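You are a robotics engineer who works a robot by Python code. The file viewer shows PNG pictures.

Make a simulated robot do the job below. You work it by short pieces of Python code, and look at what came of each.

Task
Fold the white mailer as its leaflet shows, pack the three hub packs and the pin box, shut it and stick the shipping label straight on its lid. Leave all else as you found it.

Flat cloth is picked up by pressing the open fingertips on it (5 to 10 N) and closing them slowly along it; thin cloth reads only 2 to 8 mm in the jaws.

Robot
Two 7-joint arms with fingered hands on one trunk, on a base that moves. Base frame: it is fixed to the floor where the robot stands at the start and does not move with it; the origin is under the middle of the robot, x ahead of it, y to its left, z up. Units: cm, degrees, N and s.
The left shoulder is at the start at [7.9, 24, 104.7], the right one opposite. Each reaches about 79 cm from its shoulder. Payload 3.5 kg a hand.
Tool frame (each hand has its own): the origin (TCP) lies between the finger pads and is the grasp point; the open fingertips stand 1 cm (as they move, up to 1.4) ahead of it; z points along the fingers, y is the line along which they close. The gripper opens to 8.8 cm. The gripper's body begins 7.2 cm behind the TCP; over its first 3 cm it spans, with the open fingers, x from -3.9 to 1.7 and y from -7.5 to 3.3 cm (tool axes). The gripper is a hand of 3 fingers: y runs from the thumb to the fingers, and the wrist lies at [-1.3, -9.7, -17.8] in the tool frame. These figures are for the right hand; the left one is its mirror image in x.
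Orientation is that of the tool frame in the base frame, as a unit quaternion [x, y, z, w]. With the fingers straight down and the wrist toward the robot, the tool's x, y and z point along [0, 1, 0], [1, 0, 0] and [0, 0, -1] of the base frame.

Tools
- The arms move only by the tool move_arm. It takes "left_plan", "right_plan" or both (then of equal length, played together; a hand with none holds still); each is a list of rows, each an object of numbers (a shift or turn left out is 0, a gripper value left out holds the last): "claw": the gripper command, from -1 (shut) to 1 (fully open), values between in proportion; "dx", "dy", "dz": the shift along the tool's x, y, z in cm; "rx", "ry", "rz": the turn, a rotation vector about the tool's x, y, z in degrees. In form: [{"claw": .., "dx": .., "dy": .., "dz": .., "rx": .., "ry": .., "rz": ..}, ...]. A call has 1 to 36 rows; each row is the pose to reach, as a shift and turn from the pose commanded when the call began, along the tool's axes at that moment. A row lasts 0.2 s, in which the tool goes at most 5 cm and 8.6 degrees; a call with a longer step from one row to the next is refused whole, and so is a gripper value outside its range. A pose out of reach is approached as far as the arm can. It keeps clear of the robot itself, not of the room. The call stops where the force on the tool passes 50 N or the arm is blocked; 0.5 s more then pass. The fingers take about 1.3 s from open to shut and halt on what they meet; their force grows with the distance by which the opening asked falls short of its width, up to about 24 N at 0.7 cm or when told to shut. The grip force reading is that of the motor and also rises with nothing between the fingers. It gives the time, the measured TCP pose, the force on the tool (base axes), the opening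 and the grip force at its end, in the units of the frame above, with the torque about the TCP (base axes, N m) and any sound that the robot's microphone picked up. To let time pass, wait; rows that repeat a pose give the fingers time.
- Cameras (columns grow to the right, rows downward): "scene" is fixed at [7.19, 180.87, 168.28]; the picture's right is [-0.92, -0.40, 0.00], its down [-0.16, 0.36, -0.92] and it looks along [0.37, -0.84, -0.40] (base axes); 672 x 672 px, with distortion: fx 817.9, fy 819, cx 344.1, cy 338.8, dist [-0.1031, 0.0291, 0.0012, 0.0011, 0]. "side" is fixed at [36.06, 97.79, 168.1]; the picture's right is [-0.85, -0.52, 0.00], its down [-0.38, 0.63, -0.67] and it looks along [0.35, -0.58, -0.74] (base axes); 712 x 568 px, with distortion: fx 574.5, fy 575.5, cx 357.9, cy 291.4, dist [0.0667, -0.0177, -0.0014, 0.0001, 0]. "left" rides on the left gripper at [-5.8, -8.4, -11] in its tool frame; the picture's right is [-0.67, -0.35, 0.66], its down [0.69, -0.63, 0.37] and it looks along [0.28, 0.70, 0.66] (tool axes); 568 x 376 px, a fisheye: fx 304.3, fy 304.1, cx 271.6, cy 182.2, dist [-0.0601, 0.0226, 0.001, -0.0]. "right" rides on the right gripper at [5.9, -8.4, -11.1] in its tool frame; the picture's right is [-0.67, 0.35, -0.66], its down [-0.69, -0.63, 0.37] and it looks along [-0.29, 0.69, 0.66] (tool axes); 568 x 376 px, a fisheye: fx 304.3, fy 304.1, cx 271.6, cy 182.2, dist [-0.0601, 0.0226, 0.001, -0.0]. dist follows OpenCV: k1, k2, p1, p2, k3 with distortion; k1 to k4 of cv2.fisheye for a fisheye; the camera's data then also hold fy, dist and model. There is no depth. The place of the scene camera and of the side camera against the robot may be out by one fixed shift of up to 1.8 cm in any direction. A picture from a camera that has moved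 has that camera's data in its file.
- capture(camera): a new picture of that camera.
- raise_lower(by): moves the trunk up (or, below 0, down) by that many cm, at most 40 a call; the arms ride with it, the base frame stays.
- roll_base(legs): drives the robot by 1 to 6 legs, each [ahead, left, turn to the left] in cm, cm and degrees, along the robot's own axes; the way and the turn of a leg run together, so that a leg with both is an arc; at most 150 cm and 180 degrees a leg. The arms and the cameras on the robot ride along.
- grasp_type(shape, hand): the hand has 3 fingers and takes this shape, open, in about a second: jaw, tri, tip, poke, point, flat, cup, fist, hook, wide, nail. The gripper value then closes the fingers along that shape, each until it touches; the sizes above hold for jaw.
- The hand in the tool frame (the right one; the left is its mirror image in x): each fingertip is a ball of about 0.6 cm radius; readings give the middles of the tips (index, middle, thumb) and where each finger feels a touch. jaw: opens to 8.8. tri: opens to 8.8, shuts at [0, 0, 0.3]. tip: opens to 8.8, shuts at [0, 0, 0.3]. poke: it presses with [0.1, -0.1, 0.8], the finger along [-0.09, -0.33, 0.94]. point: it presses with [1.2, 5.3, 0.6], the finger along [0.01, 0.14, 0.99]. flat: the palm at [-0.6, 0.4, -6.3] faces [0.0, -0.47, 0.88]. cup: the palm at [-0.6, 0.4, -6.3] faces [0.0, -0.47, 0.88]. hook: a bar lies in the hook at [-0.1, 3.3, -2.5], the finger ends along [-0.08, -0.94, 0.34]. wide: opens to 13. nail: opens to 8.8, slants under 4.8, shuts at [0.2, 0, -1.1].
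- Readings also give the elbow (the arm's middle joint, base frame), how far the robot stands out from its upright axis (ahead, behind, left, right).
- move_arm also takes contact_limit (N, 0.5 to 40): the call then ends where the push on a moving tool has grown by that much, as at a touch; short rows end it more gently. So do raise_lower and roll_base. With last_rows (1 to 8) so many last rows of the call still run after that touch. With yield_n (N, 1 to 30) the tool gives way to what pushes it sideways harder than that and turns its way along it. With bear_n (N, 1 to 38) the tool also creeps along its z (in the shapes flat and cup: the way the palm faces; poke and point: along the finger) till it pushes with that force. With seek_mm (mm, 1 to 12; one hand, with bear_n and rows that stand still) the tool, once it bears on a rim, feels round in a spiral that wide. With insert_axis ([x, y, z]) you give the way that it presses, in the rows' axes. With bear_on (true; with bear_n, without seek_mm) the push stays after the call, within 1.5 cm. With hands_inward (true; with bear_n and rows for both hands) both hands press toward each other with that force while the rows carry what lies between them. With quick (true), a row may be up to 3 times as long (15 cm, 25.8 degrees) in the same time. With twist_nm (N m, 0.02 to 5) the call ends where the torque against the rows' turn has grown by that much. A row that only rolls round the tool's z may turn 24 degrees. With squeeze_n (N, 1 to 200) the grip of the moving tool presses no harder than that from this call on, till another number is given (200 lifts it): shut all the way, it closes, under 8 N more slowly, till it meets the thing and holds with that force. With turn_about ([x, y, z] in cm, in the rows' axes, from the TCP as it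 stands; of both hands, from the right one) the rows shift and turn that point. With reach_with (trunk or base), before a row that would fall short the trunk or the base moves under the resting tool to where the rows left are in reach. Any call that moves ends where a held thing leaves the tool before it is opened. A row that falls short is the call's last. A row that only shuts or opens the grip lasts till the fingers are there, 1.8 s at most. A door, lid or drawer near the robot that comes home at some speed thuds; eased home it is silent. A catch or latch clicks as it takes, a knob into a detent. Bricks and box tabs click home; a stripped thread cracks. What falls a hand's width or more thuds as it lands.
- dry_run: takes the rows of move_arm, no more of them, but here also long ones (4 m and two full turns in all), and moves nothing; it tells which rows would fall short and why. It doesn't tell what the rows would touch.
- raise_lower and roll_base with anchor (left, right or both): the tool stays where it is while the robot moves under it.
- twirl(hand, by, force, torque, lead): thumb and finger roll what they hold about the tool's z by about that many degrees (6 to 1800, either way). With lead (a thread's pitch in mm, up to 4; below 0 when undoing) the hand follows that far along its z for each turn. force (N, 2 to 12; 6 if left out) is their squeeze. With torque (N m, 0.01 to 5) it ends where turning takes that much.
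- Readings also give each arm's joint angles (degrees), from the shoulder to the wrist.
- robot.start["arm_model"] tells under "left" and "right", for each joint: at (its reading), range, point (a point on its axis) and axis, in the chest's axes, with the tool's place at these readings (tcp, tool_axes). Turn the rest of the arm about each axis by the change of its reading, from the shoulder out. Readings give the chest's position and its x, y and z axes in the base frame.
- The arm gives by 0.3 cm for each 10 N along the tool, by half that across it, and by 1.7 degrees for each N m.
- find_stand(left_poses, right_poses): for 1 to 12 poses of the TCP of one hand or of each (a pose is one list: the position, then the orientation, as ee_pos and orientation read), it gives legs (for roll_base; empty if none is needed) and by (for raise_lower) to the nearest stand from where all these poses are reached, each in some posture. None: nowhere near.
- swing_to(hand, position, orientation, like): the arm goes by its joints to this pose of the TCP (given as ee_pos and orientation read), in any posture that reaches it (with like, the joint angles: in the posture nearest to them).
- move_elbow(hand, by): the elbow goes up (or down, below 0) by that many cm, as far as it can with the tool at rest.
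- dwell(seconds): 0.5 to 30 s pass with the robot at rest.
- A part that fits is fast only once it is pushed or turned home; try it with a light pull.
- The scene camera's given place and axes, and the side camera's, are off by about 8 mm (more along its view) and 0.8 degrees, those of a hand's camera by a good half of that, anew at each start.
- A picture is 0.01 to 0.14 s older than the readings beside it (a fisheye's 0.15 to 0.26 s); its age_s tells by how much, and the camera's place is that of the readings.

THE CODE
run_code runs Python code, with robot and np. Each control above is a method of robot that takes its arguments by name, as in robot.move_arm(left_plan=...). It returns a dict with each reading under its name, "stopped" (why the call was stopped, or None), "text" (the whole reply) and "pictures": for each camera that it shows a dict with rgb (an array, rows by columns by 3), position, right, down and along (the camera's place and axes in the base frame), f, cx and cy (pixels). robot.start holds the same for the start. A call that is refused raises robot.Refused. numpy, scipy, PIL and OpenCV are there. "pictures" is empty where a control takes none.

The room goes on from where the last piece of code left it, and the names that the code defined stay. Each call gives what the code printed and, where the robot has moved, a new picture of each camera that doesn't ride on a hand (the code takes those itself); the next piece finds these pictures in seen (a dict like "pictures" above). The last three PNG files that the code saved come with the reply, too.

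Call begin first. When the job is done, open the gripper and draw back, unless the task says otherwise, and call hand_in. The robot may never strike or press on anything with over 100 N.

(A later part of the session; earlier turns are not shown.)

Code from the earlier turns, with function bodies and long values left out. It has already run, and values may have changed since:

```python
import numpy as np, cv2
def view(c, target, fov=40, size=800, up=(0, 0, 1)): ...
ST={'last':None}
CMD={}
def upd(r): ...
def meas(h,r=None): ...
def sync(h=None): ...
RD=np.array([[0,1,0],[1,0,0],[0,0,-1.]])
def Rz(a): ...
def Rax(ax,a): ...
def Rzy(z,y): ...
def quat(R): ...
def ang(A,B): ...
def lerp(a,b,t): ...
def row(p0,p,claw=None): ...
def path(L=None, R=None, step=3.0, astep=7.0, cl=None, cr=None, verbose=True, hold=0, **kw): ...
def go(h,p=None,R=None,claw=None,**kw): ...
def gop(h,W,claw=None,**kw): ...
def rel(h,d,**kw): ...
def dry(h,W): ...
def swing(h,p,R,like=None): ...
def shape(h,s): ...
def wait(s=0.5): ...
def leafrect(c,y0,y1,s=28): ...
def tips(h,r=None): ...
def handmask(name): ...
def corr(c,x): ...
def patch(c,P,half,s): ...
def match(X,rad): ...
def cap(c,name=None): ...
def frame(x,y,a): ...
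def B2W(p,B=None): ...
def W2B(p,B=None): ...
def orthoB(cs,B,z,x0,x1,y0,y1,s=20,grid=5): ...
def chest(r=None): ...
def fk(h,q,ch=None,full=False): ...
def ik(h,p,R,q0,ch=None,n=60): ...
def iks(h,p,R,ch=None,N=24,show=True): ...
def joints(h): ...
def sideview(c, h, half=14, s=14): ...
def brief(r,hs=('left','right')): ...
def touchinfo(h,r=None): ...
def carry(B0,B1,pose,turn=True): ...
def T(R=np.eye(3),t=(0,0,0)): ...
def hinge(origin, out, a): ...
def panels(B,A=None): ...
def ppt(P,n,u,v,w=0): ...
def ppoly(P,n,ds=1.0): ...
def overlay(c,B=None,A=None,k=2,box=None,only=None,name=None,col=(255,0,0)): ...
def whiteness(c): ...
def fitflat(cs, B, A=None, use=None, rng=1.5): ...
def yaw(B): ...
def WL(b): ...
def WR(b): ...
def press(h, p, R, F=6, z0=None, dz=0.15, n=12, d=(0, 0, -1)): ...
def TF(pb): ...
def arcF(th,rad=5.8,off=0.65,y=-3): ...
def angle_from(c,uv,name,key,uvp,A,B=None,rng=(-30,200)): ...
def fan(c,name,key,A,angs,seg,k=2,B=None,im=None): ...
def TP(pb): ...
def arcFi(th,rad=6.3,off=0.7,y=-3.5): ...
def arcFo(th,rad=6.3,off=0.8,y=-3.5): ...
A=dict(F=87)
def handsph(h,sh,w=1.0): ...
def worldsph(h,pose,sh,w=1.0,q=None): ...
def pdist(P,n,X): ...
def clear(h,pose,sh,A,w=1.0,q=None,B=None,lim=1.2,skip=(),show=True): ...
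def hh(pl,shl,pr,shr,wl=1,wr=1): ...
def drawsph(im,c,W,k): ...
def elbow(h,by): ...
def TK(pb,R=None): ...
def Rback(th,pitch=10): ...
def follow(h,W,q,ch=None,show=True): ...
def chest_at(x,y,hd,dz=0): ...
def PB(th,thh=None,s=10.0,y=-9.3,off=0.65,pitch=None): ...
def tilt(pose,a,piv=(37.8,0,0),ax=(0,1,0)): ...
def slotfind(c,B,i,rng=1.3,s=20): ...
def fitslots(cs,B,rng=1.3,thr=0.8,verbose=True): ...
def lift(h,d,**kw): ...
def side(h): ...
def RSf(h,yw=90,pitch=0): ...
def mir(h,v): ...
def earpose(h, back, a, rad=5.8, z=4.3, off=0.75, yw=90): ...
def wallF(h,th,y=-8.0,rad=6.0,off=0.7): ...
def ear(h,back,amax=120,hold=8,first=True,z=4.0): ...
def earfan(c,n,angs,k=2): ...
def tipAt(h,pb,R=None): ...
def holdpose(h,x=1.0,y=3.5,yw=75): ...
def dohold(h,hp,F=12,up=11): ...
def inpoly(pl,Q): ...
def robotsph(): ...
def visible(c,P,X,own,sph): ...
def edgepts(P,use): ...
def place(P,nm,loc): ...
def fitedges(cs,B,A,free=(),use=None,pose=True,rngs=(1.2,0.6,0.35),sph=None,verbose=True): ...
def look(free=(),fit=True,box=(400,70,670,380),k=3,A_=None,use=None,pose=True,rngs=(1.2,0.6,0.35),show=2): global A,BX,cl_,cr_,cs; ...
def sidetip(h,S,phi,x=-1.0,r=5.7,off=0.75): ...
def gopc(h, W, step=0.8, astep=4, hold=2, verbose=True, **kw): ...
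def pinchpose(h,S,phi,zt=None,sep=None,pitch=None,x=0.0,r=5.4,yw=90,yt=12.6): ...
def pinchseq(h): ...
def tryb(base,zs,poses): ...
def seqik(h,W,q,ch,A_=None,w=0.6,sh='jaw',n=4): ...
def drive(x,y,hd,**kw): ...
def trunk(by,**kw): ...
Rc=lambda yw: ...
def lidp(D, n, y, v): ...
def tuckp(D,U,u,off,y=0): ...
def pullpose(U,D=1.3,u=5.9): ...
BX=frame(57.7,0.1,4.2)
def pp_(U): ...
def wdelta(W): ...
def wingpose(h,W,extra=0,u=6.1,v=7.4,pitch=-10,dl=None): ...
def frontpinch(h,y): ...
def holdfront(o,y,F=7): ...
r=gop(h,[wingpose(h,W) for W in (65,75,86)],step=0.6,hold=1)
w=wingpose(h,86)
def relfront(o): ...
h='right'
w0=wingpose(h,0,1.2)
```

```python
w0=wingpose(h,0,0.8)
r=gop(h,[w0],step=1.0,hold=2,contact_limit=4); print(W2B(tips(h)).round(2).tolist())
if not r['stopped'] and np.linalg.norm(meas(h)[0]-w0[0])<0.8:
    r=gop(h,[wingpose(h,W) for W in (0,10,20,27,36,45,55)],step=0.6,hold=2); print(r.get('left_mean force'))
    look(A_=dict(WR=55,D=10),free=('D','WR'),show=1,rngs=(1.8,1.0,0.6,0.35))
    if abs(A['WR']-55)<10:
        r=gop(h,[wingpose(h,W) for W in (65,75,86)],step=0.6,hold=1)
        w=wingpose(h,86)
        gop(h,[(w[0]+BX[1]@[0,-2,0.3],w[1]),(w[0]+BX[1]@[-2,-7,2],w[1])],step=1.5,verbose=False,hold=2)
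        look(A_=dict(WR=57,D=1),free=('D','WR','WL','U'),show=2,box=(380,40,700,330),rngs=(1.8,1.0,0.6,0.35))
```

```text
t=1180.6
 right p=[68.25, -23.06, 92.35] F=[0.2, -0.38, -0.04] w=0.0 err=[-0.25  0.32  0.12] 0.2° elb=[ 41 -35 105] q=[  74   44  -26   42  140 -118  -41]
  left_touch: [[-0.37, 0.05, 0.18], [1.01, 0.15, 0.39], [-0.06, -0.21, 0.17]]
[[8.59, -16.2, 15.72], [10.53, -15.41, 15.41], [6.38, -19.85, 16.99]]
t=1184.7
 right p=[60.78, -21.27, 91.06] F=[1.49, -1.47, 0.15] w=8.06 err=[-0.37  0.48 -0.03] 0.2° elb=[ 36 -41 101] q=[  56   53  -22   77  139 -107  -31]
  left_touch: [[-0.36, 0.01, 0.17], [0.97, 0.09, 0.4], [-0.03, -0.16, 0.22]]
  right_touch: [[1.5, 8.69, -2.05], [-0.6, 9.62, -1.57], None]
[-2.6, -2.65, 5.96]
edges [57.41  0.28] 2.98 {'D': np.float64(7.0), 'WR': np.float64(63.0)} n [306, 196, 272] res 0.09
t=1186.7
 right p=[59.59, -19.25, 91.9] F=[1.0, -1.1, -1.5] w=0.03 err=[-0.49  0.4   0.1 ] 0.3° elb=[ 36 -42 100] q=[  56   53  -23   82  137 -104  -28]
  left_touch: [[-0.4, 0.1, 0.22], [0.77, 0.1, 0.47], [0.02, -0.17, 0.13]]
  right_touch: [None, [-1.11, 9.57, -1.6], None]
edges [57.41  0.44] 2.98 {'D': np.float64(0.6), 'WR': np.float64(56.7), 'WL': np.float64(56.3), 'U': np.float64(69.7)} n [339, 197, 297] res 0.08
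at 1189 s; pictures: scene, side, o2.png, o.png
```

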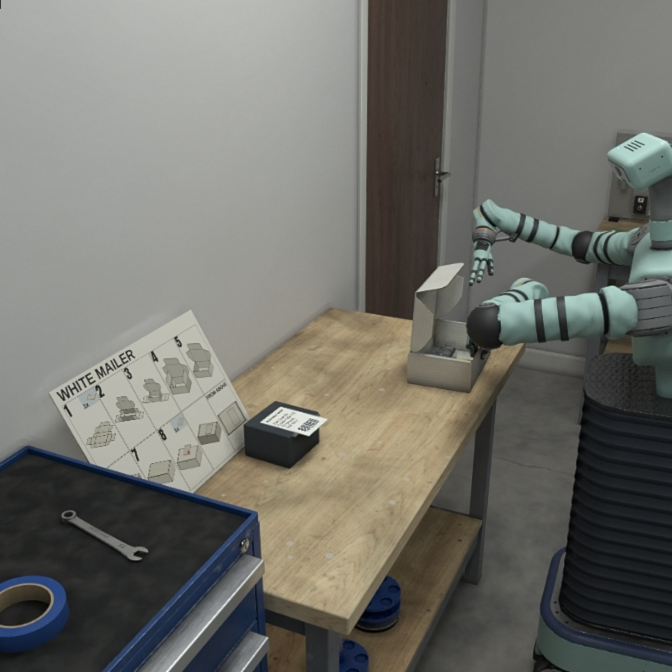

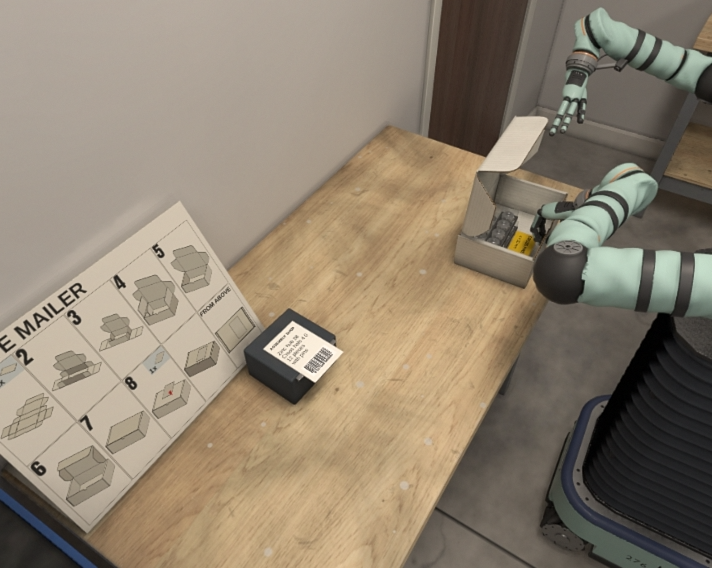

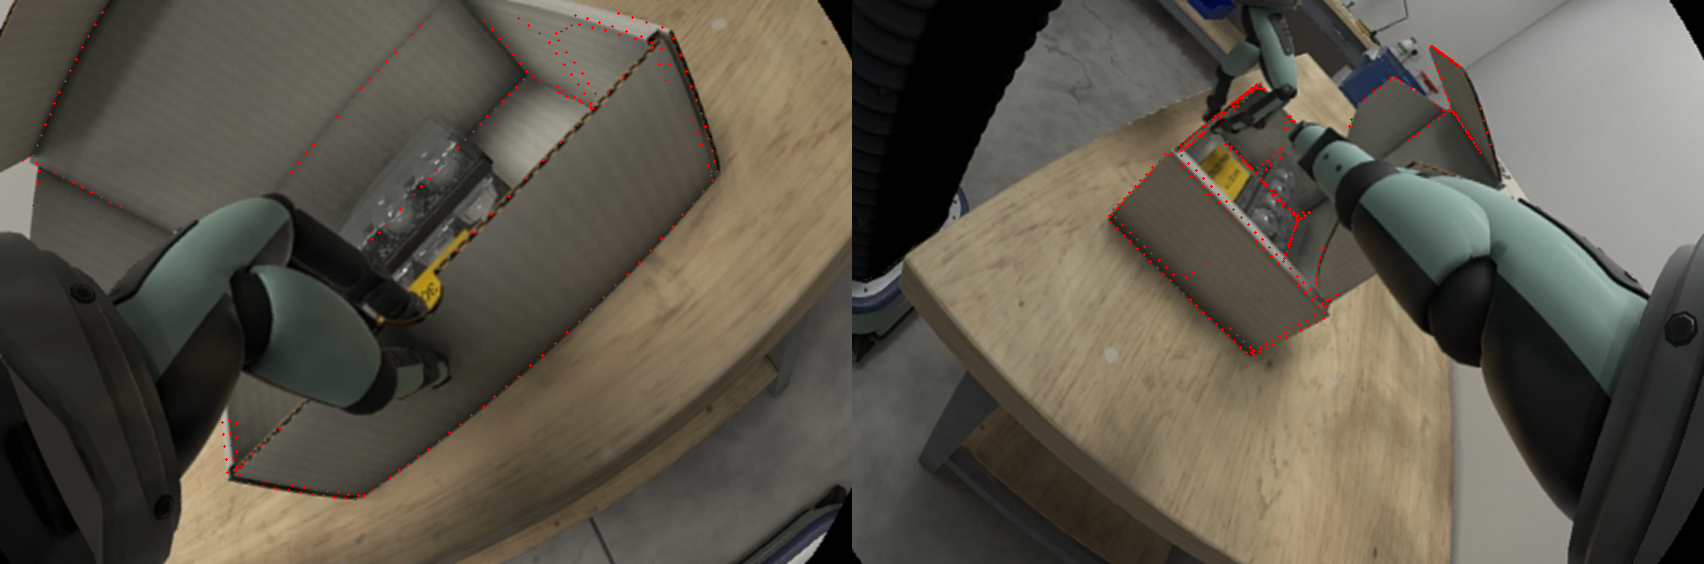

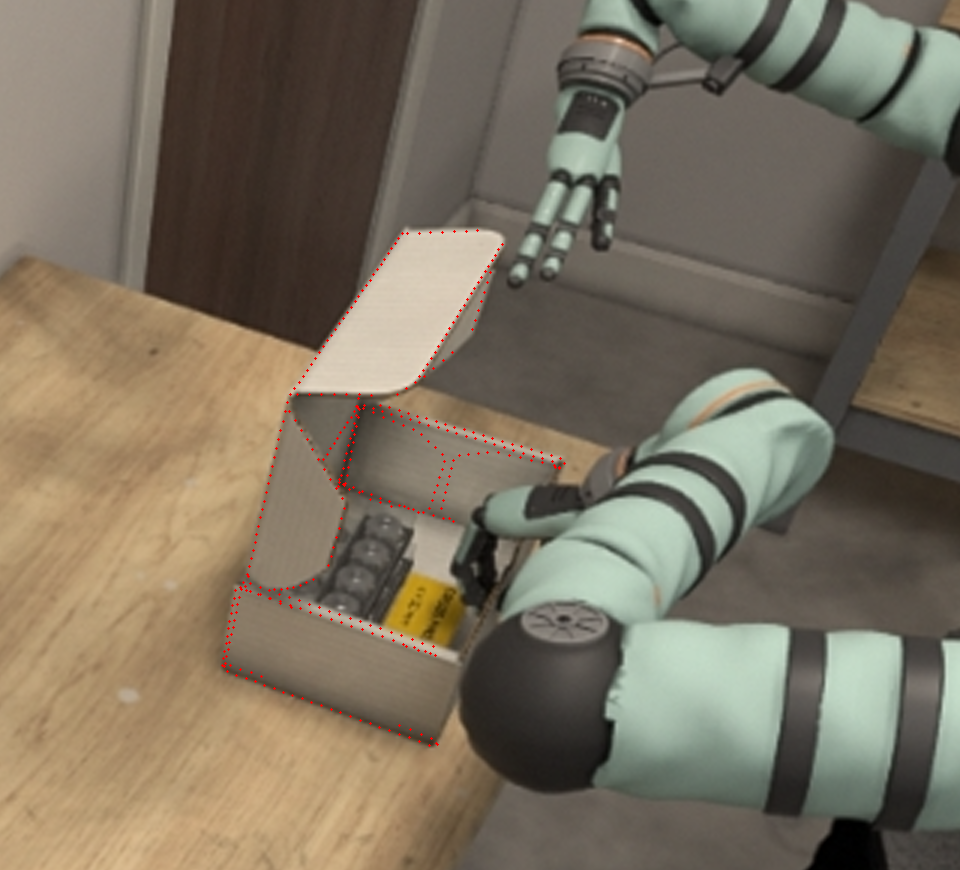

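```python
def lidR(D):
    d=np.radians(D); return np.array([[np.cos(d),0,-np.sin(d)],[0,1,0],[np.sin(d),0,np.cos(d)]])
def cornerpose(h,D,dy=0,dn=0,dv=0,yT=10.85,lean=22):
    s=side(h); Tt=np.array([-4.9,s*yT,10.4]); Ff=np.array([1.0,s*(yT-2.4),12.0])
    ty=(Ff-Tt)/np.linalg.norm(Ff-Tt); z0=np.array([0,-s*np.sin(np.radians(lean)),-np.cos(np.radians(lean))]); tz=z0-ty*(z0@ty); tz/=np.linalg.norm(tz)
    Rl=np.c_[np.cross(ty,tz),ty,tz]; sep=np.linalg.norm(Ff-Tt)
    c=Tt-Rl@np.array([0,-sep/2,0.25])+[dn,s*dy,dv]
    return (B2W(lidp(D,*c)),BX[1]@lidR(D)@Rl),(sep-1.25)/4.4-1
for h in ('left','right'):
    (p,R),c=cornerpose(h,2); print(h,'claw',c); w=(c+1)/2
    pre=[CMD[h],(B2W([-9,side(h)*12,17]),RSf(h,30))] if h=='left' else [CMD[h]]
    q=seqik(h,pre+[(B2W([-3,side(h)*22,22]),R),cornerpose(h,2,9,0.8,2)[0],cornerpose(h,2,4.6,0.6)[0]],joints(h),chest(),w=w)
    for D,dy,W in [(2,2,75),(2,0,96),(15,0,96),(30,0,96),(45,0,96),(56,0,96)]:
        A_=dict(A,D=D-1.5,WL=W,WR=W); cp=cornerpose(h,D,dy)[0]
        q=seqik(h,[cp],q,chest(),A_,w=w); print('      ',D,clear(h,cp,'jaw',A_,w,q,show=False,lim=1.0),hh(cornerpose('left',D,dy)[0],'jaw',cornerpose('right',D,dy)[0],'jaw'))
```

```text
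left claw 0.20848714789584255
[50.   1.8 85.3] [  84.   33.  -79.  118.   75. -116.  141.] e 0.0 mg 26 elb [ 41.  31. 105.] hand 2.3 F arm 12.8 U
[47.8 12.  97. ] [ 86.  68. -62. 134.  89. -85.  86.] e 0.0 mg 10 elb [ 33.  46. 114.] hand 5.8 U arm 17.2 U
[ 53.3  22.3 102. ] [ 62.  93. -44. 125.  95. -39.  49.] e 0.0 mg 19 elb [ 21.  53. 115.] hand 6.1 WL arm 24.3 WL
[ 62.4  19.5 101.4] [ 70.  73. -47. 106.  95. -50.  46.] e 0.0 mg 38 elb [ 30.  49. 110.] hand 5.0 WL arm 18.2 WL
[62.5 15.1 99.4] [ 70.  66. -49. 107.  84. -51.  56.] e 0.0 mg 37 elb [ 32.  47. 108.] hand 1.0 WL arm 13.9 WL
[62.  12.4 99.4] [ 72.  63. -50. 108.  80. -54.  62.] e 0.0 mg 36 elb [ 33.  46. 108.] hand -0.2 D arm 12.4 U
       2 {'D:i1': -0.2, 'D:i2': -0.2, 'D:m2': 0.9, 'WL:i1': 0.2, 'WL:i2': -0.2, 'WL:m2': 0.9, 'WL:t2': 0.2, 'U:i1': 0.1, 'U:i2': 0.1} (17.8, 'i2', 'i2')
[62.1 10.4 99.4] [ 73.  60. -51. 108.  77. -56.  65.] e 0.0 mg 36 elb [ 34.  44. 108.] hand -0.3 U arm 10.7 U
       2 {'D:i1': -0.3, 'D:i2': -0.3, 'D:m2': 0.7, 'WL:i1': 1.0, 'WL:t2': 0.0, 'U:i1': -0.3, 'U:i2': -0.3} (13.8, 'i2', 'i2')
[59.6 10.3 98.5] [ 63.  61. -47. 120.  53. -53.  74.] e 0.0 mg 24 elb [ 32.  46. 105.] hand -0.3 U arm 10.7 U
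       15 {'D:i1': -0.3, 'D:i2': -0.3, 'D:m2': 0.7, 'WL:i1': 1.0, 'WL:i2': 1.0, 'WL:t2': 0.0, 'U:i1': -0.3, 'U:i2': -0.3} (13.8, 'i2', 'i2')
[57.1 10.2 96.9] [ 48.  57. -42. 129.  25. -51.  76.] e 0.0 mg 15 elb [28. 46. 99.] hand -0.4 U arm 10.7 U
       30 {'D:i1': -0.4, 'D:i2': -0.3, 'D:m2': 0.7, 'WL:i1': 1.0, 'WL:i2': 1.0, 'WL:t2': 0.0, 'U:i1': -0.4, 'U:i2': -0.3} (13.8, 'i2', 'i2')
[55.  10.1 94.7] [ 32.  50. -38. 130.  -6. -40.  72.] e 0.0 mg 14 elb [23. 45. 92.] hand -0.4 D arm 10.7 U
       45 {'D:i1': -0.4, 'D:i2': -0.4, 'D:m2': 0.7, 'WL:i1': 1.0, 'WL:i2': 1.0, 'WL:t2': 0.0, 'U:i1': -0.4, 'U:i2': -0.4} (13.8, 'i2', 'i2')
[53.9 10.  92.8] [ 20.  40. -34. 126. -33. -24.  70.] e 0.0 mg 18 elb [18. 42. 87.] hand -0.4 U arm 10.7 U
       56 {'D:i1': -0.4, 'D:i2': -0.4, 'D:m2': 0.7, 'WL:i1': 0.9, 'WL:i2': 1.0, 'WL:t2': 0.0, 'U:i1': -0.4, 'U:i2': -0.4} (13.8, 'i2', 'i2')
right claw 0.20848714789584255
[ 58.5 -26.7  93.8] [  52.   60.  -18.   80.  147. -113.  -30.] e 0.0 mg 17 elb [ 33. -45. 102.] hand 7.7 WR arm 23.0 WR
[ 55.6 -21.7 102. ] [ 34.  73.  -2. 120. 104. -69.  43.] e 0.0 mg 24 elb [ 26. -51. 103.] hand 6.1 WR arm 24.3 WR
[ 64.3 -18.  101.4] [ 53.  61. -18. 102.  98. -71.  39.] e 0.0 mg 42 elb [ 34. -45. 102.] hand 5.0 WR arm 18.2 WR
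[ 64.  -13.6  99.4] [ 55.  57. -23. 105.  89. -69.  46.] e 0.0 mg 39 elb [ 35. -44. 101.] hand 1.1 WR arm 13.9 WR
[ 63.2 -11.   99.4] [ 57.  55. -26. 107.  86. -70.  51.] e 0.0 mg 37 elb [ 36. -43. 101.] hand -0.2 D arm 12.4 U
       2 {'D:i1': -0.2, 'D:i2': -0.2, 'D:m2': 0.9, 'WR:i1': 0.2, 'WR:i2': -0.2, 'WR:m2': 0.9, 'WR:t2': 0.2, 'U:i1': 0.1, 'U:i2': 0.1} (17.8, 'i2', 'i2')
[63.1 -9.  99.4] [ 59.  53. -28. 107.  83. -70.  54.] e 0.0 mg 37 elb [ 37. -42. 101.] hand -0.3 U arm 10.7 U
       2 {'D:i1': -0.3, 'D:i2': -0.3, 'D:m2': 0.7, 'WR:i1': 1.0, 'WR:t2': 0.0, 'U:i1': -0.3, 'U:i2': -0.3} (13.8, 'i2', 'i2')
[60.6 -9.2 98.5] [ 48.  54. -25. 120.  65. -61.  54.] e 0.0 mg 24 elb [ 33. -43.  98.] hand -0.3 U arm 10.7 U
       15 {'D:i1': -0.3, 'D:i2': -0.3, 'D:m2': 0.7, 'WR:i1': 1.0, 'WR:i2': 1.0, 'WR:t2': 0.0, 'U:i1': -0.3, 'U:i2': -0.3} (13.8, 'i2', 'i2')
[58.1 -9.3 96.9] [ 34.  50. -22. 128.  42. -50.  49.] e 0.0 mg 16 elb [ 28. -44.  93.] hand -0.4 U arm 10.7 U
       30 {'D:i1': -0.4, 'D:i2': -0.3, 'D:m2': 0.7, 'WR:i1': 1.0, 'WR:i2': 1.0, 'WR:t2': 0.0, 'U:i1': -0.4, 'U:i2': -0.3} (13.8, 'i2', 'i2')
[56.  -9.4 94.7] [ 20.  42. -21. 130.  18. -31.  38.] e 0.0 mg 14 elb [ 22. -42.  88.] hand -0.4 D arm 10.7 U
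       45 {'D:i1': -0.4, 'D:i2': -0.4, 'D:m2': 0.7, 'WR:i1': 1.0, 'WR:i2': 1.0, 'WR:t2': 0.0, 'U:i1': -0.4, 'U:i2': -0.4} (13.8, 'i2', 'i2')
[54.9 -9.5 92.8] [ 12.  36. -20. 126.   2. -13.  28.] e 0.0 mg 18 elb [ 18. -40.  85.] hand -0.4 U arm 10.7 U
       56 {'D:i1': -0.4, 'D:i2': -0.4, 'D:m2': 0.7, 'WR:i1': 0.9, 'WR:i2': 1.0, 'WR:t2': 0.0, 'U:i1': -0.4, 'U:i2': -0.4} (13.8, 'i2', 'i2')
at 1189 s; pictures: none, as the robot has not moved
```

```python
CW=0.25
def jawtips(c):
    s=(4.4*(c+1)+1.25)/2; return np.array([[0.5,s-0.05,0.33],[-0.9,s,0.33],[0,-s,0.22]])
TP={'left':jawtips(CW)*[-1,1,1],'right':jawtips(CW)}
def cornerpose(h,D,dy=0,dn=0,dv=0,yT=10.85,lean=20,vT=10.6):
    s=side(h); Rb=Rax([0,1,0],-(4+0.62*D))@Rz(-s*25)@Rax([1,0,0],-s*lean)@RD
    Rl=lidR(D).T@Rb; tp=TP[h]@Rl.T
    c=np.array([0.70-tp[:2,0].min(),s*yT-tp[2,1],vT-tp[2,2]])+[dn,s*dy,dv]
    return (B2W(lidp(D,*c)),BX[1]@Rb),(c+tp).round(2).tolist()
w=(CW+1)/2
for h in ('left','right'):
    (p,R),_=cornerpose(h,2)
    pre=[CMD[h],(B2W([-9,side(h)*12,17]),RSf(h,30))] if h=='left' else [CMD[h]]
    q=seqik(h,pre+[(B2W([-3,side(h)*22,22]),R),cornerpose(h,2,9,0.8,2)[0],cornerpose(h,2,4.6,0.6)[0]],joints(h),chest(),w=w)
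    for D,dy,W in [(2,2,75),(2,0,96),(15,0,96),(30,0,96),(45,0,96),(56,0,96)]:
        A_=dict(A,D=D-1.5,WL=W,WR=W); cp,tt=cornerpose(h,D,dy)
        q=seqik(h,[cp],q,chest(),A_,w=w); print('      ',D,tt,clear(h,cp,'jaw',A_,w,q,show=False,lim=0.8))
```

```text
[50.   1.8 85.3] [  84.   33.  -79.  118.   75. -116.  141.] e 0.0 mg 26 elb [ 41.  31. 105.] hand 2.4 F arm 12.8 U
[47.8 12.  97. ] [ 86.  68. -62. 134.  89. -85.  86.] e 0.0 mg 10 elb [ 33.  46. 114.] hand 5.8 U arm 17.2 U
[ 53.3  22.3 102. ] [ 71.  88. -48. 119. 111. -58.  47.] e 0.0 mg 25 elb [ 24.  51. 115.] hand 5.6 WL arm 23.8 WL
[ 62.3  19.2 100.9] [ 76.  68. -48.  98. 107. -67.  45.] e 0.0 mg 46 elb [ 32.  47. 111.] hand 4.9 WL arm 18.3 WL
[62.4 14.8 98.9] [ 75.  61. -48.  99.  98. -68.  52.] e 0.0 mg 45 elb [ 34.  45. 109.] hand 0.9 WL arm 13.6 U
[61.9 12.2 98.9] [ 77.  58. -50. 101.  95. -68.  58.] e 0.0 mg 43 elb [ 35.  43. 109.] hand 0.0 D arm 11.7 U
       2 [[0.7, 9.56, 11.0], [1.33, 10.73, 10.55], [-5.14, 12.85, 10.6]] {'D:i1': 0.0, 'D:i2': 0.1, 'D:m2': 0.7, 'WL:i1': 0.2, 'WL:i2': 0.2, 'WL:m2': 0.7, 'WL:t2': 0.1, 'U:i1': 0.1, 'U:i2': 0.4}
[62.1 10.2 98.9] [ 78.  55. -51. 100.  93. -69.  60.] e 0.0 mg 44 elb [ 36.  42. 109.] hand 0.0 D arm 10.1 U
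       2 [[0.7, 7.56, 11.0], [1.33, 8.73, 10.55], [-5.14, 10.85, 10.6]] {'D:i1': 0.0, 'D:i2': 0.1, 'D:m2': 0.7, 'WL:t2': 0.0, 'U:i1': 0.0, 'U:i2': 0.4}
[59.7 10.1 97.8] [ 73.  59. -50. 112.  79. -65.  67.] e 0.0 mg 32 elb [ 35.  44. 107.] hand 0.0 WL arm 10.1 U
       15 [[0.7, 7.56, 10.49], [1.29, 8.73, 10.0], [-5.16, 10.85, 10.6]] {'D:i1': 0.3, 'D:i2': 0.1, 'D:m2': 0.6, 'WL:t2': 0.0, 'U:i1': 0.3}
[57.6  9.9 96. ] [ 65.  60. -49. 122.  60. -62.  74.] e 0.0 mg 22 elb [ 33.  45. 105.] hand 0.0 WL arm 10.1 U
       30 [[0.7, 7.56, 9.91], [1.23, 8.73, 9.36], [-5.12, 10.85, 10.6]] {'D:i1': 0.7, 'D:i2': 0.1, 'D:m2': 0.6, 'WL:t2': 0.0}
[56.   9.9 93.8] [ 55.  58. -47. 128.  40. -61.  76.] e 0.0 mg 16 elb [ 30.  46. 101.] hand 0.0 WL arm 10.1 U
       45 [[0.7, 7.56, 9.34], [1.18, 8.73, 8.74], [-5.02, 10.85, 10.6]] {'D:i2': 0.1, 'D:m2': 0.5, 'WL:t2': 0.0}
[55.3  9.8 92. ] [ 47.  55. -46. 130.  26. -59.  75.] e 0.0 mg 14 elb [28. 46. 97.] hand 0.0 WL arm 10.2 U
       56 [[0.7, 7.56, 8.92], [1.13, 8.73, 8.29], [-4.91, 10.85, 10.6]] {'D:i2': 0.1, 'D:m2': 0.5, 'WL:t2': 0.0}
[ 58.5 -26.7  93.8] [  52.   60.  -18.   80.  147. -113.  -30.] e 0.0 mg 17 elb [ 33. -45. 102.] hand 7.6 WR arm 23.0 WR
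[ 55.6 -21.7 102. ] [ 47.  76. -14. 114. 114. -79.  46.] e 0.0 mg 30 elb [ 29. -50. 107.] hand 5.6 WR arm 23.8 WR
[ 64.2 -17.7 100.9] [ 63.  61. -27.  95. 107. -83.  42.] e 0.0 mg 49 elb [ 36. -44. 105.] hand 5.0 WR arm 18.3 WR
[ 63.9 -13.3  98.9] [ 64.  57. -31.  98. 100. -80.  48.] e 0.0 mg 46 elb [ 37. -42. 104.] hand 0.9 WR arm 13.7 U
[ 63.1 -10.8  98.9] [ 66.  56. -34. 100.  98. -79.  52.] e 0.0 mg 44 elb [ 38. -41. 104.] hand 0.0 D arm 11.7 U
       2 [[0.7, -9.56, 11.0], [1.33, -10.73, 10.55], [-5.14, -12.85, 10.6]] {'D:i1': 0.0, 'D:i2': 0.1, 'D:m2': 0.7, 'WR:i1': 0.2, 'WR:i2': 0.2, 'WR:m2': 0.7, 'WR:t2': 0.1, 'U:i1': 0.1, 'U:i2': 0.4}
[63.  -8.8 98.9] [ 68.  54. -36. 100.  96. -79.  55.] e 0.0 mg 44 elb [ 39. -40. 105.] hand 0.0 D arm 10.1 U
       2 [[0.7, -7.56, 11.0], [1.33, -8.73, 10.55], [-5.14, -10.85, 10.6]] {'D:i1': 0.0, 'D:i2': 0.1, 'D:m2': 0.7, 'WR:t2': 0.0, 'U:i1': 0.0, 'U:i2': 0.4}
[60.7 -8.9 97.8] [ 61.  57. -35. 112.  84. -72.  58.] e 0.0 mg 32 elb [ 37. -42. 103.] hand 0.0 WR arm 10.1 U
       15 [[0.7, -7.56, 10.49], [1.29, -8.73, 10.0], [-5.16, -10.85, 10.6]] {'D:i1': 0.3, 'D:i2': 0.1, 'D:m2': 0.6, 'WR:t2': 0.0, 'U:i1': 0.3}
[58.5 -9.  96. ] [ 52.  58. -33. 122.  67. -66.  60.] e 0.0 mg 22 elb [ 34. -44. 100.] hand 0.0 WR arm 10.1 U
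       30 [[0.7, -7.56, 9.91], [1.23, -8.73, 9.36], [-5.12, -10.85, 10.6]] {'D:i1': 0.7, 'D:i2': 0.1, 'D:m2': 0.6, 'WR:t2': 0.0}
[57.  -9.1 93.8] [ 42.  56. -31. 128.  49. -60.  59.] e 0.0 mg 16 elb [ 31. -45.  97.] hand 0.0 WR arm 10.1 U
       45 [[0.7, -7.56, 9.34], [1.18, -8.73, 8.74], [-5.02, -10.85, 10.6]] {'D:i2': 0.1, 'D:m2': 0.5, 'WR:t2': 0.0}
[56.2 -9.1 92. ] [ 34.  53. -30. 130.  36. -54.  56.] e 0.0 mg 14 elb [ 28. -44.  93.] hand 0.0 WR arm 10.2 U
       56 [[0.7, -7.56, 8.92], [1.13, -8.73, 8.29], [-4.91, -10.85, 10.6]] {'D:i2': 0.1, 'D:m2': 0.5, 'WR:t2': 0.0}
at 1189 s; pictures: none, as the robot has not moved
```

```python
def cornerpose(h,D,dy=0,dn=0,dv=0,yT=10.85,lean=20,vT=11.1):
    s=side(h); Rb=Rax([0,1,0],-(2+0.72*D))@Rz(-s*25)@Rax([1,0,0],-s*lean)@RD
    Rl=lidR(D).T@Rb; tp=TP[h]@Rl.T
    c=np.array([0.70-tp[:2,0].min(),s*yT-tp[2,1],vT-tp[2,2]])+[dn,s*dy,dv]
    return (B2W(lidp(D,*c)),BX[1]@Rb),(c+tp).round(2).tolist()
relfront('left')
gop('left',[(B2W([-9,12,17]),RSf('left',30)),(B2W([-3,22,22]),cornerpose('left',2)[0][1])],claw=CW,verbose=False)
go('right',B2W([-2,-28,19]),RSf('right',65,-8),verbose=False); shape('right','jaw')
gop('right',[(B2W([-3,-22,22]),cornerpose('right',2)[0][1])],claw=CW,verbose=False,hold=3)
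look(free=('D','WL','WR','U'),show=0)
path(L=[cornerpose('left',2,9,0.8,2)[0],cornerpose('left',2,5.4,0.7)[0]],R=[cornerpose('right',2,9,0.8,2)[0],cornerpose('right',2,5.4,0.7)[0]],step=1.5,hold=4)
for h in ('left','right'): print(ST['last'][h+'_fingertips'],W2B(tips(h)).round(2).tolist())
look(free=('D','WL','WR','U'),show=2,box=(380,40,700,330))
```

```text
right jaw [[0.43, 5.24, 0.08], [-0.9, 5.17, 0.3], [0.96, -4.19, 0.34]] None
edges [57.41  0.33] 2.53 {'D': np.float64(0.4), 'WL': np.float64(57.2), 'WR': np.float64(56.8), 'U': np.float64(71.4)} n [287, 413, 398] res 0.08
t=1204.7
 left p=[62.84, 15.31, 99.26] F=[0.35, 0.31, 0.03] w=5.25 err=[ 0.26 -0.15 -0.09] 0.2° elb=[ 34  44 108] q=[ 74  59 -43  97 101 -74  52]
 right p=[63.61, -13.91, 99.19] F=[-0.18, -0.15, -0.04] w=5.65 err=[-0.28  0.38 -0.16] 0.4° elb=[ 37 -43 107] q=[ 67  62 -35  98 104 -78  48]
[[-0.53, 3.26, 0.27], [0.96, 3.27, 0.3], [-0.01, -3.4, 0.11]] [[8.79, 12.82, 19.29], [9.42, 14.08, 18.79], [2.99, 16.12, 18.93]]
[[0.4, 3.24, 0.26], [-0.89, 3.32, 0.31], [0.03, -3.46, 0.33]] [[8.31, -12.71, 19.18], [8.91, -13.76, 18.74], [2.39, -15.84, 18.66]]
edges [57.57  0.36] 2.41 {'D': np.float64(0.7), 'WL': np.float64(58.0), 'WR': np.float64(56.4), 'U': np.float64(71.7)} n [174, 408, 316] res 0.08
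at 1205 s; pictures: scene, side, o2.png, o.png
```

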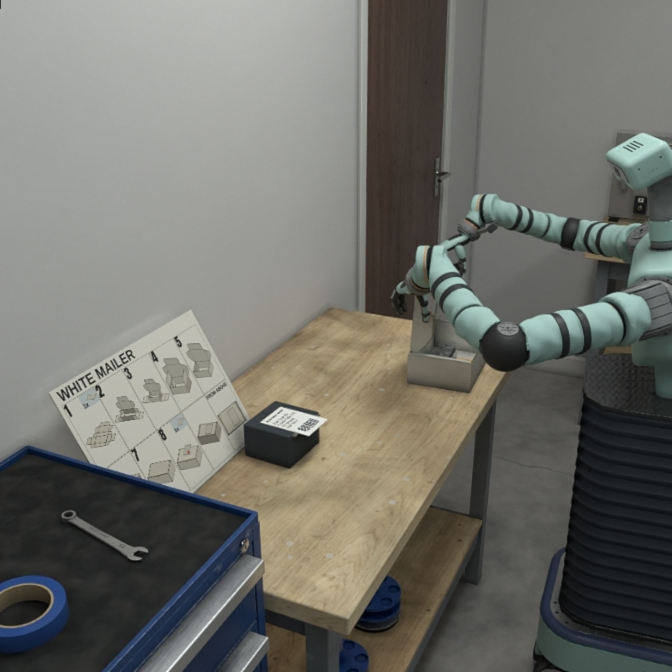

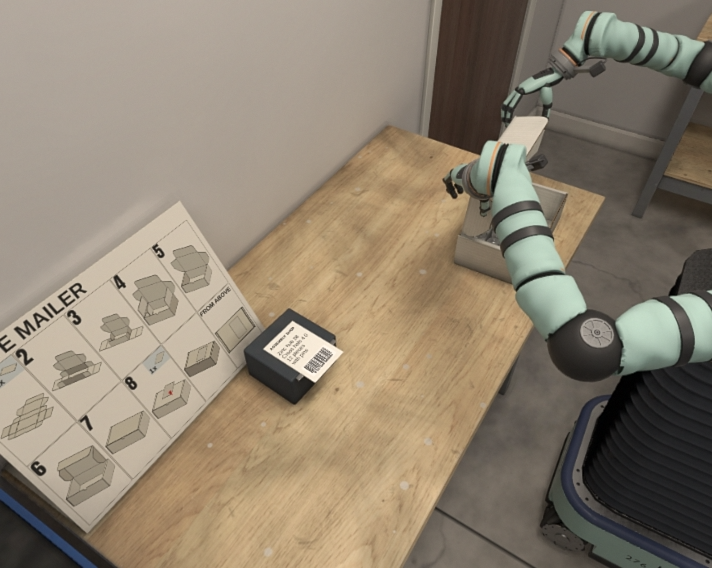

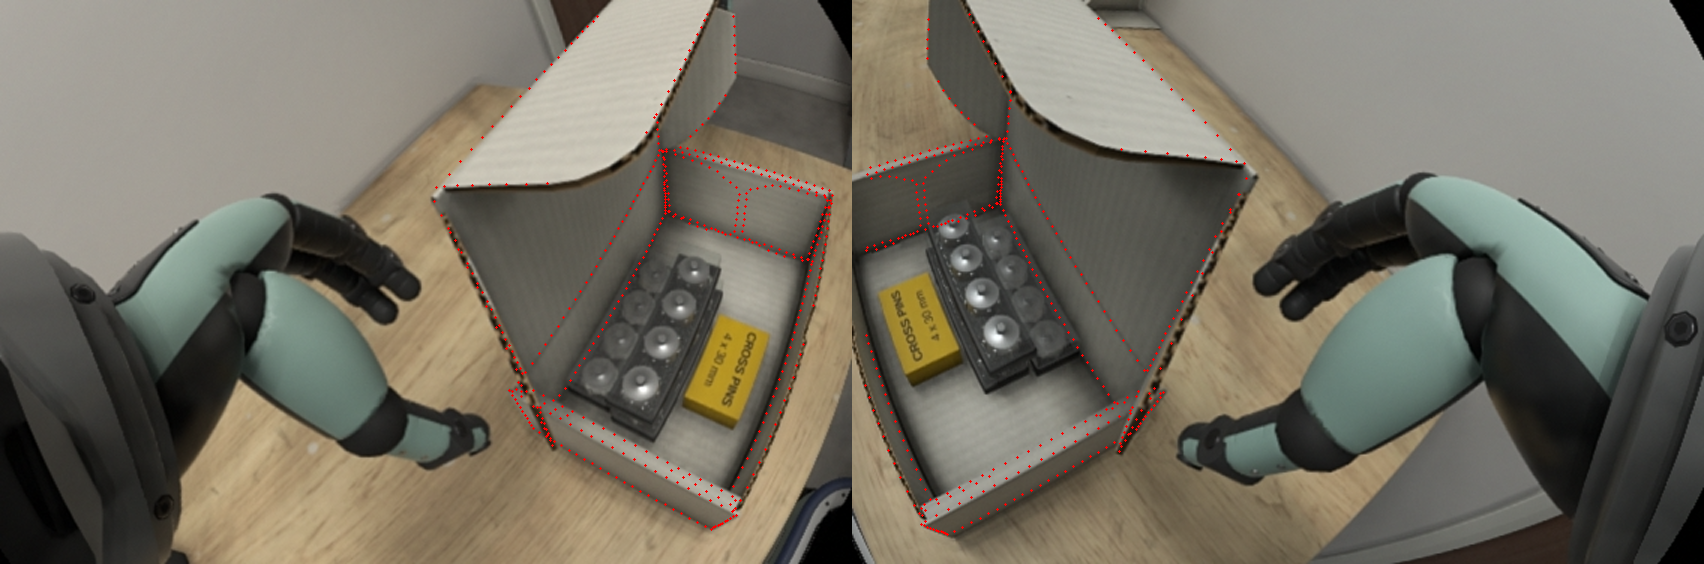

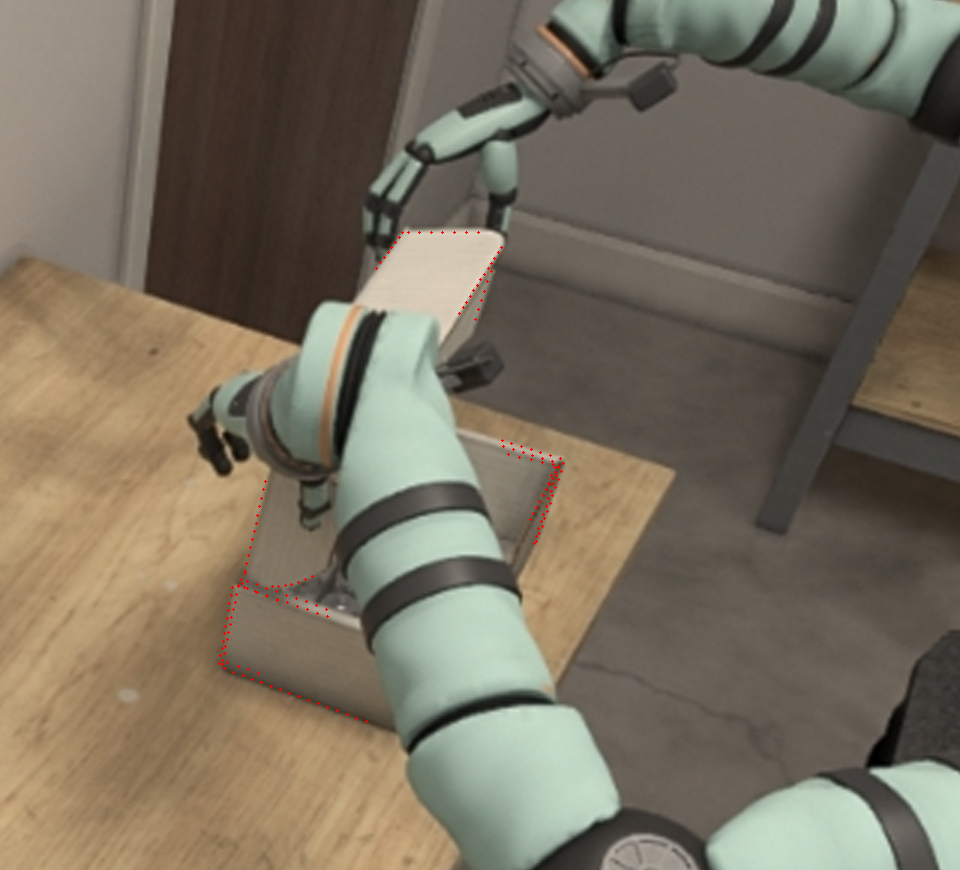

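```python
sync()
def both(seq,**kw):
    return path(L=[cornerpose('left',*s)[0] for s in seq],R=[cornerpose('right',*s)[0] for s in seq],**kw)
both([(2,4.2,0.6),(2,2.0,0.45),(2,0.1,0.3)],step=0.6,hold=2)
for h in ('left','right'): print(W2B(tips(h)).round(2).tolist())
look(A_=dict(WL=93,WR=93),free=('D','WL','WR'),show=1)
```

```text
t=1207.6
 left p=[62.35, 10.07, 99.24] F=[-0.13, 1.46, 0.68] w=5.38 err=[-0.25 -0.1  -0.1 ] 0.4° elb=[ 37  42 108] q=[ 77  53 -47  98  96 -74  59]
 right p=[63.2, -9.22, 99.45] F=[-0.21, -1.87, -0.24] w=5.49 err=[-0.2  -0.22  0.11] 0.4° elb=[ 39 -41 106] q=[ 71  57 -39  99  99 -78  55]
  left_touch: [None, None, [-0.4, -3.09, 0.42]]
  right_touch: [[0.66, 2.89, 0.41], None, [0.48, -3.16, 0.36]]
[[7.88, 7.57, 19.28], [8.51, 8.82, 18.77], [2.12, 10.86, 18.69]]
[[7.95, -8.0, 19.47], [8.57, -9.04, 19.01], [2.06, -11.16, 18.9]]
edges [57.61  0.37] 2.77 {'D': np.float64(-0.6), 'WL': np.float64(93.2), 'WR': np.float64(90.1)} n [133, 342, 284] res 0.07
at 1208 s; pictures: scene, side, o2.png
```

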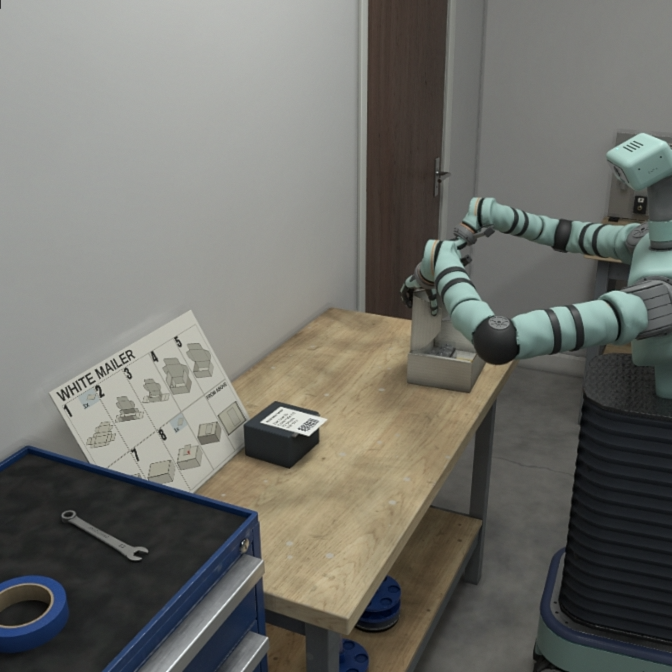

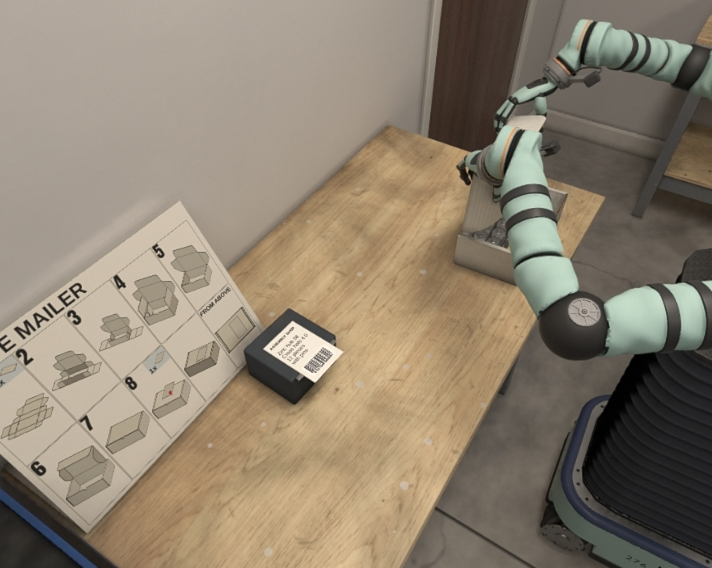

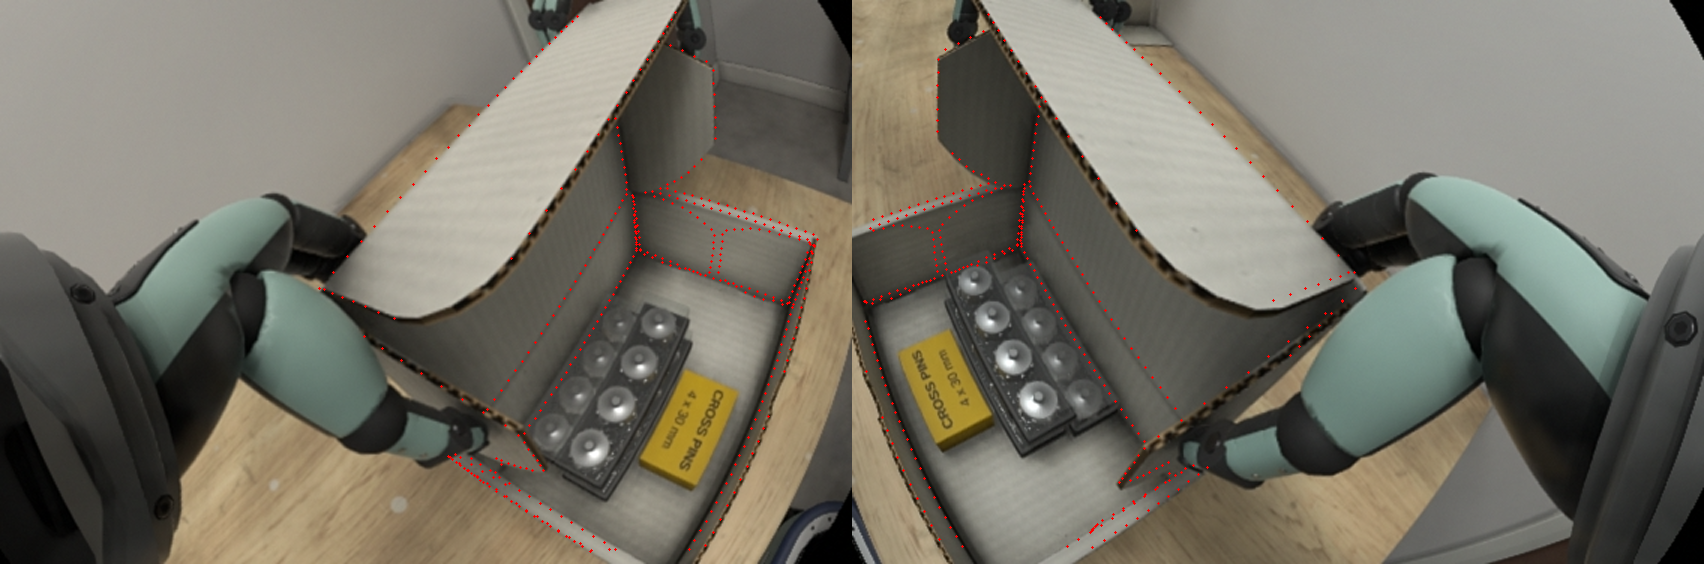

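```python
def both2(Ds,dyL=0.0,dyR=-0.25,dn=0.1,**kw):
    return path(L=[cornerpose('left',D,dyL,dn)[0] for D in Ds],R=[cornerpose('right',D,dyR,dn)[0] for D in Ds],**kw)
both2([2,8,14,20],step=0.6,astep=3,hold=1)
both2([25,30],step=0.6,astep=3,hold=2)
look(A_=dict(D=28),free=('D','WL','WR'),show=1)
for h in ('left','right'): print(W2B(tips(h)).round(2).tolist())
```

```text
t=1210.1
 left p=[58.88, 9.88, 97.83] F=[0.9, 0.0, 1.4] w=3.67 err=[-0.23 -0.06  0.04] 0.5° elb=[ 34  44 105] q=[ 68  57 -45 116  74 -68  68]
 right p=[59.94, -8.67, 98.06] F=[1.3, 0.1, -0.1] w=4.07 err=[-0.08  0.1   0.27] 0.4° elb=[ 36 -43 103] q=[ 60  59 -34 117  79 -70  60]
  left_touch: [[-0.71, 2.12, 0.4], None, [-0.37, -1.96, 0.26]]
  right_touch: [[0.62, 2.49, 0.41], None, [0.28, -1.95, 0.24]]
t=1211.4
 left p=[57.34, 9.87, 96.64] F=[-0.09, 0.77, 0.68] w=3.83 err=[-0.25  0.    0.09] 0.6° elb=[ 32  45 103] q=[ 62  58 -44 123  61 -66  71]
 right p=[58.26, -8.76, 96.67] F=[1.26, -1.31, 1.89] w=4.08 err=[-0.24  0.08  0.12] 0.6° elb=[ 34 -44 101] q=[ 52  60 -32 124  67 -66  61]
  left_touch: [[-0.64, 2.0, 0.51], None, [-0.33, -2.51, 0.37]]
  right_touch: [[0.75, 2.26, 0.45], None, [0.28, -2.41, 0.42]]
edges [56.97  0.21] 4.4 {'D': np.float64(28.4), 'WL': np.float64(97.9), 'WR': np.float64(80.6)} n [227, 297, 172] res 0.09
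[[2.88, 8.0, 17.24], [3.53, 9.16, 16.92], [-1.12, 10.9, 15.4]]
[[2.67, -7.52, 17.41], [3.22, -8.77, 17.12], [-1.6, -10.13, 15.44]]
at 1211 s; pictures: scene, side, o2.png
```

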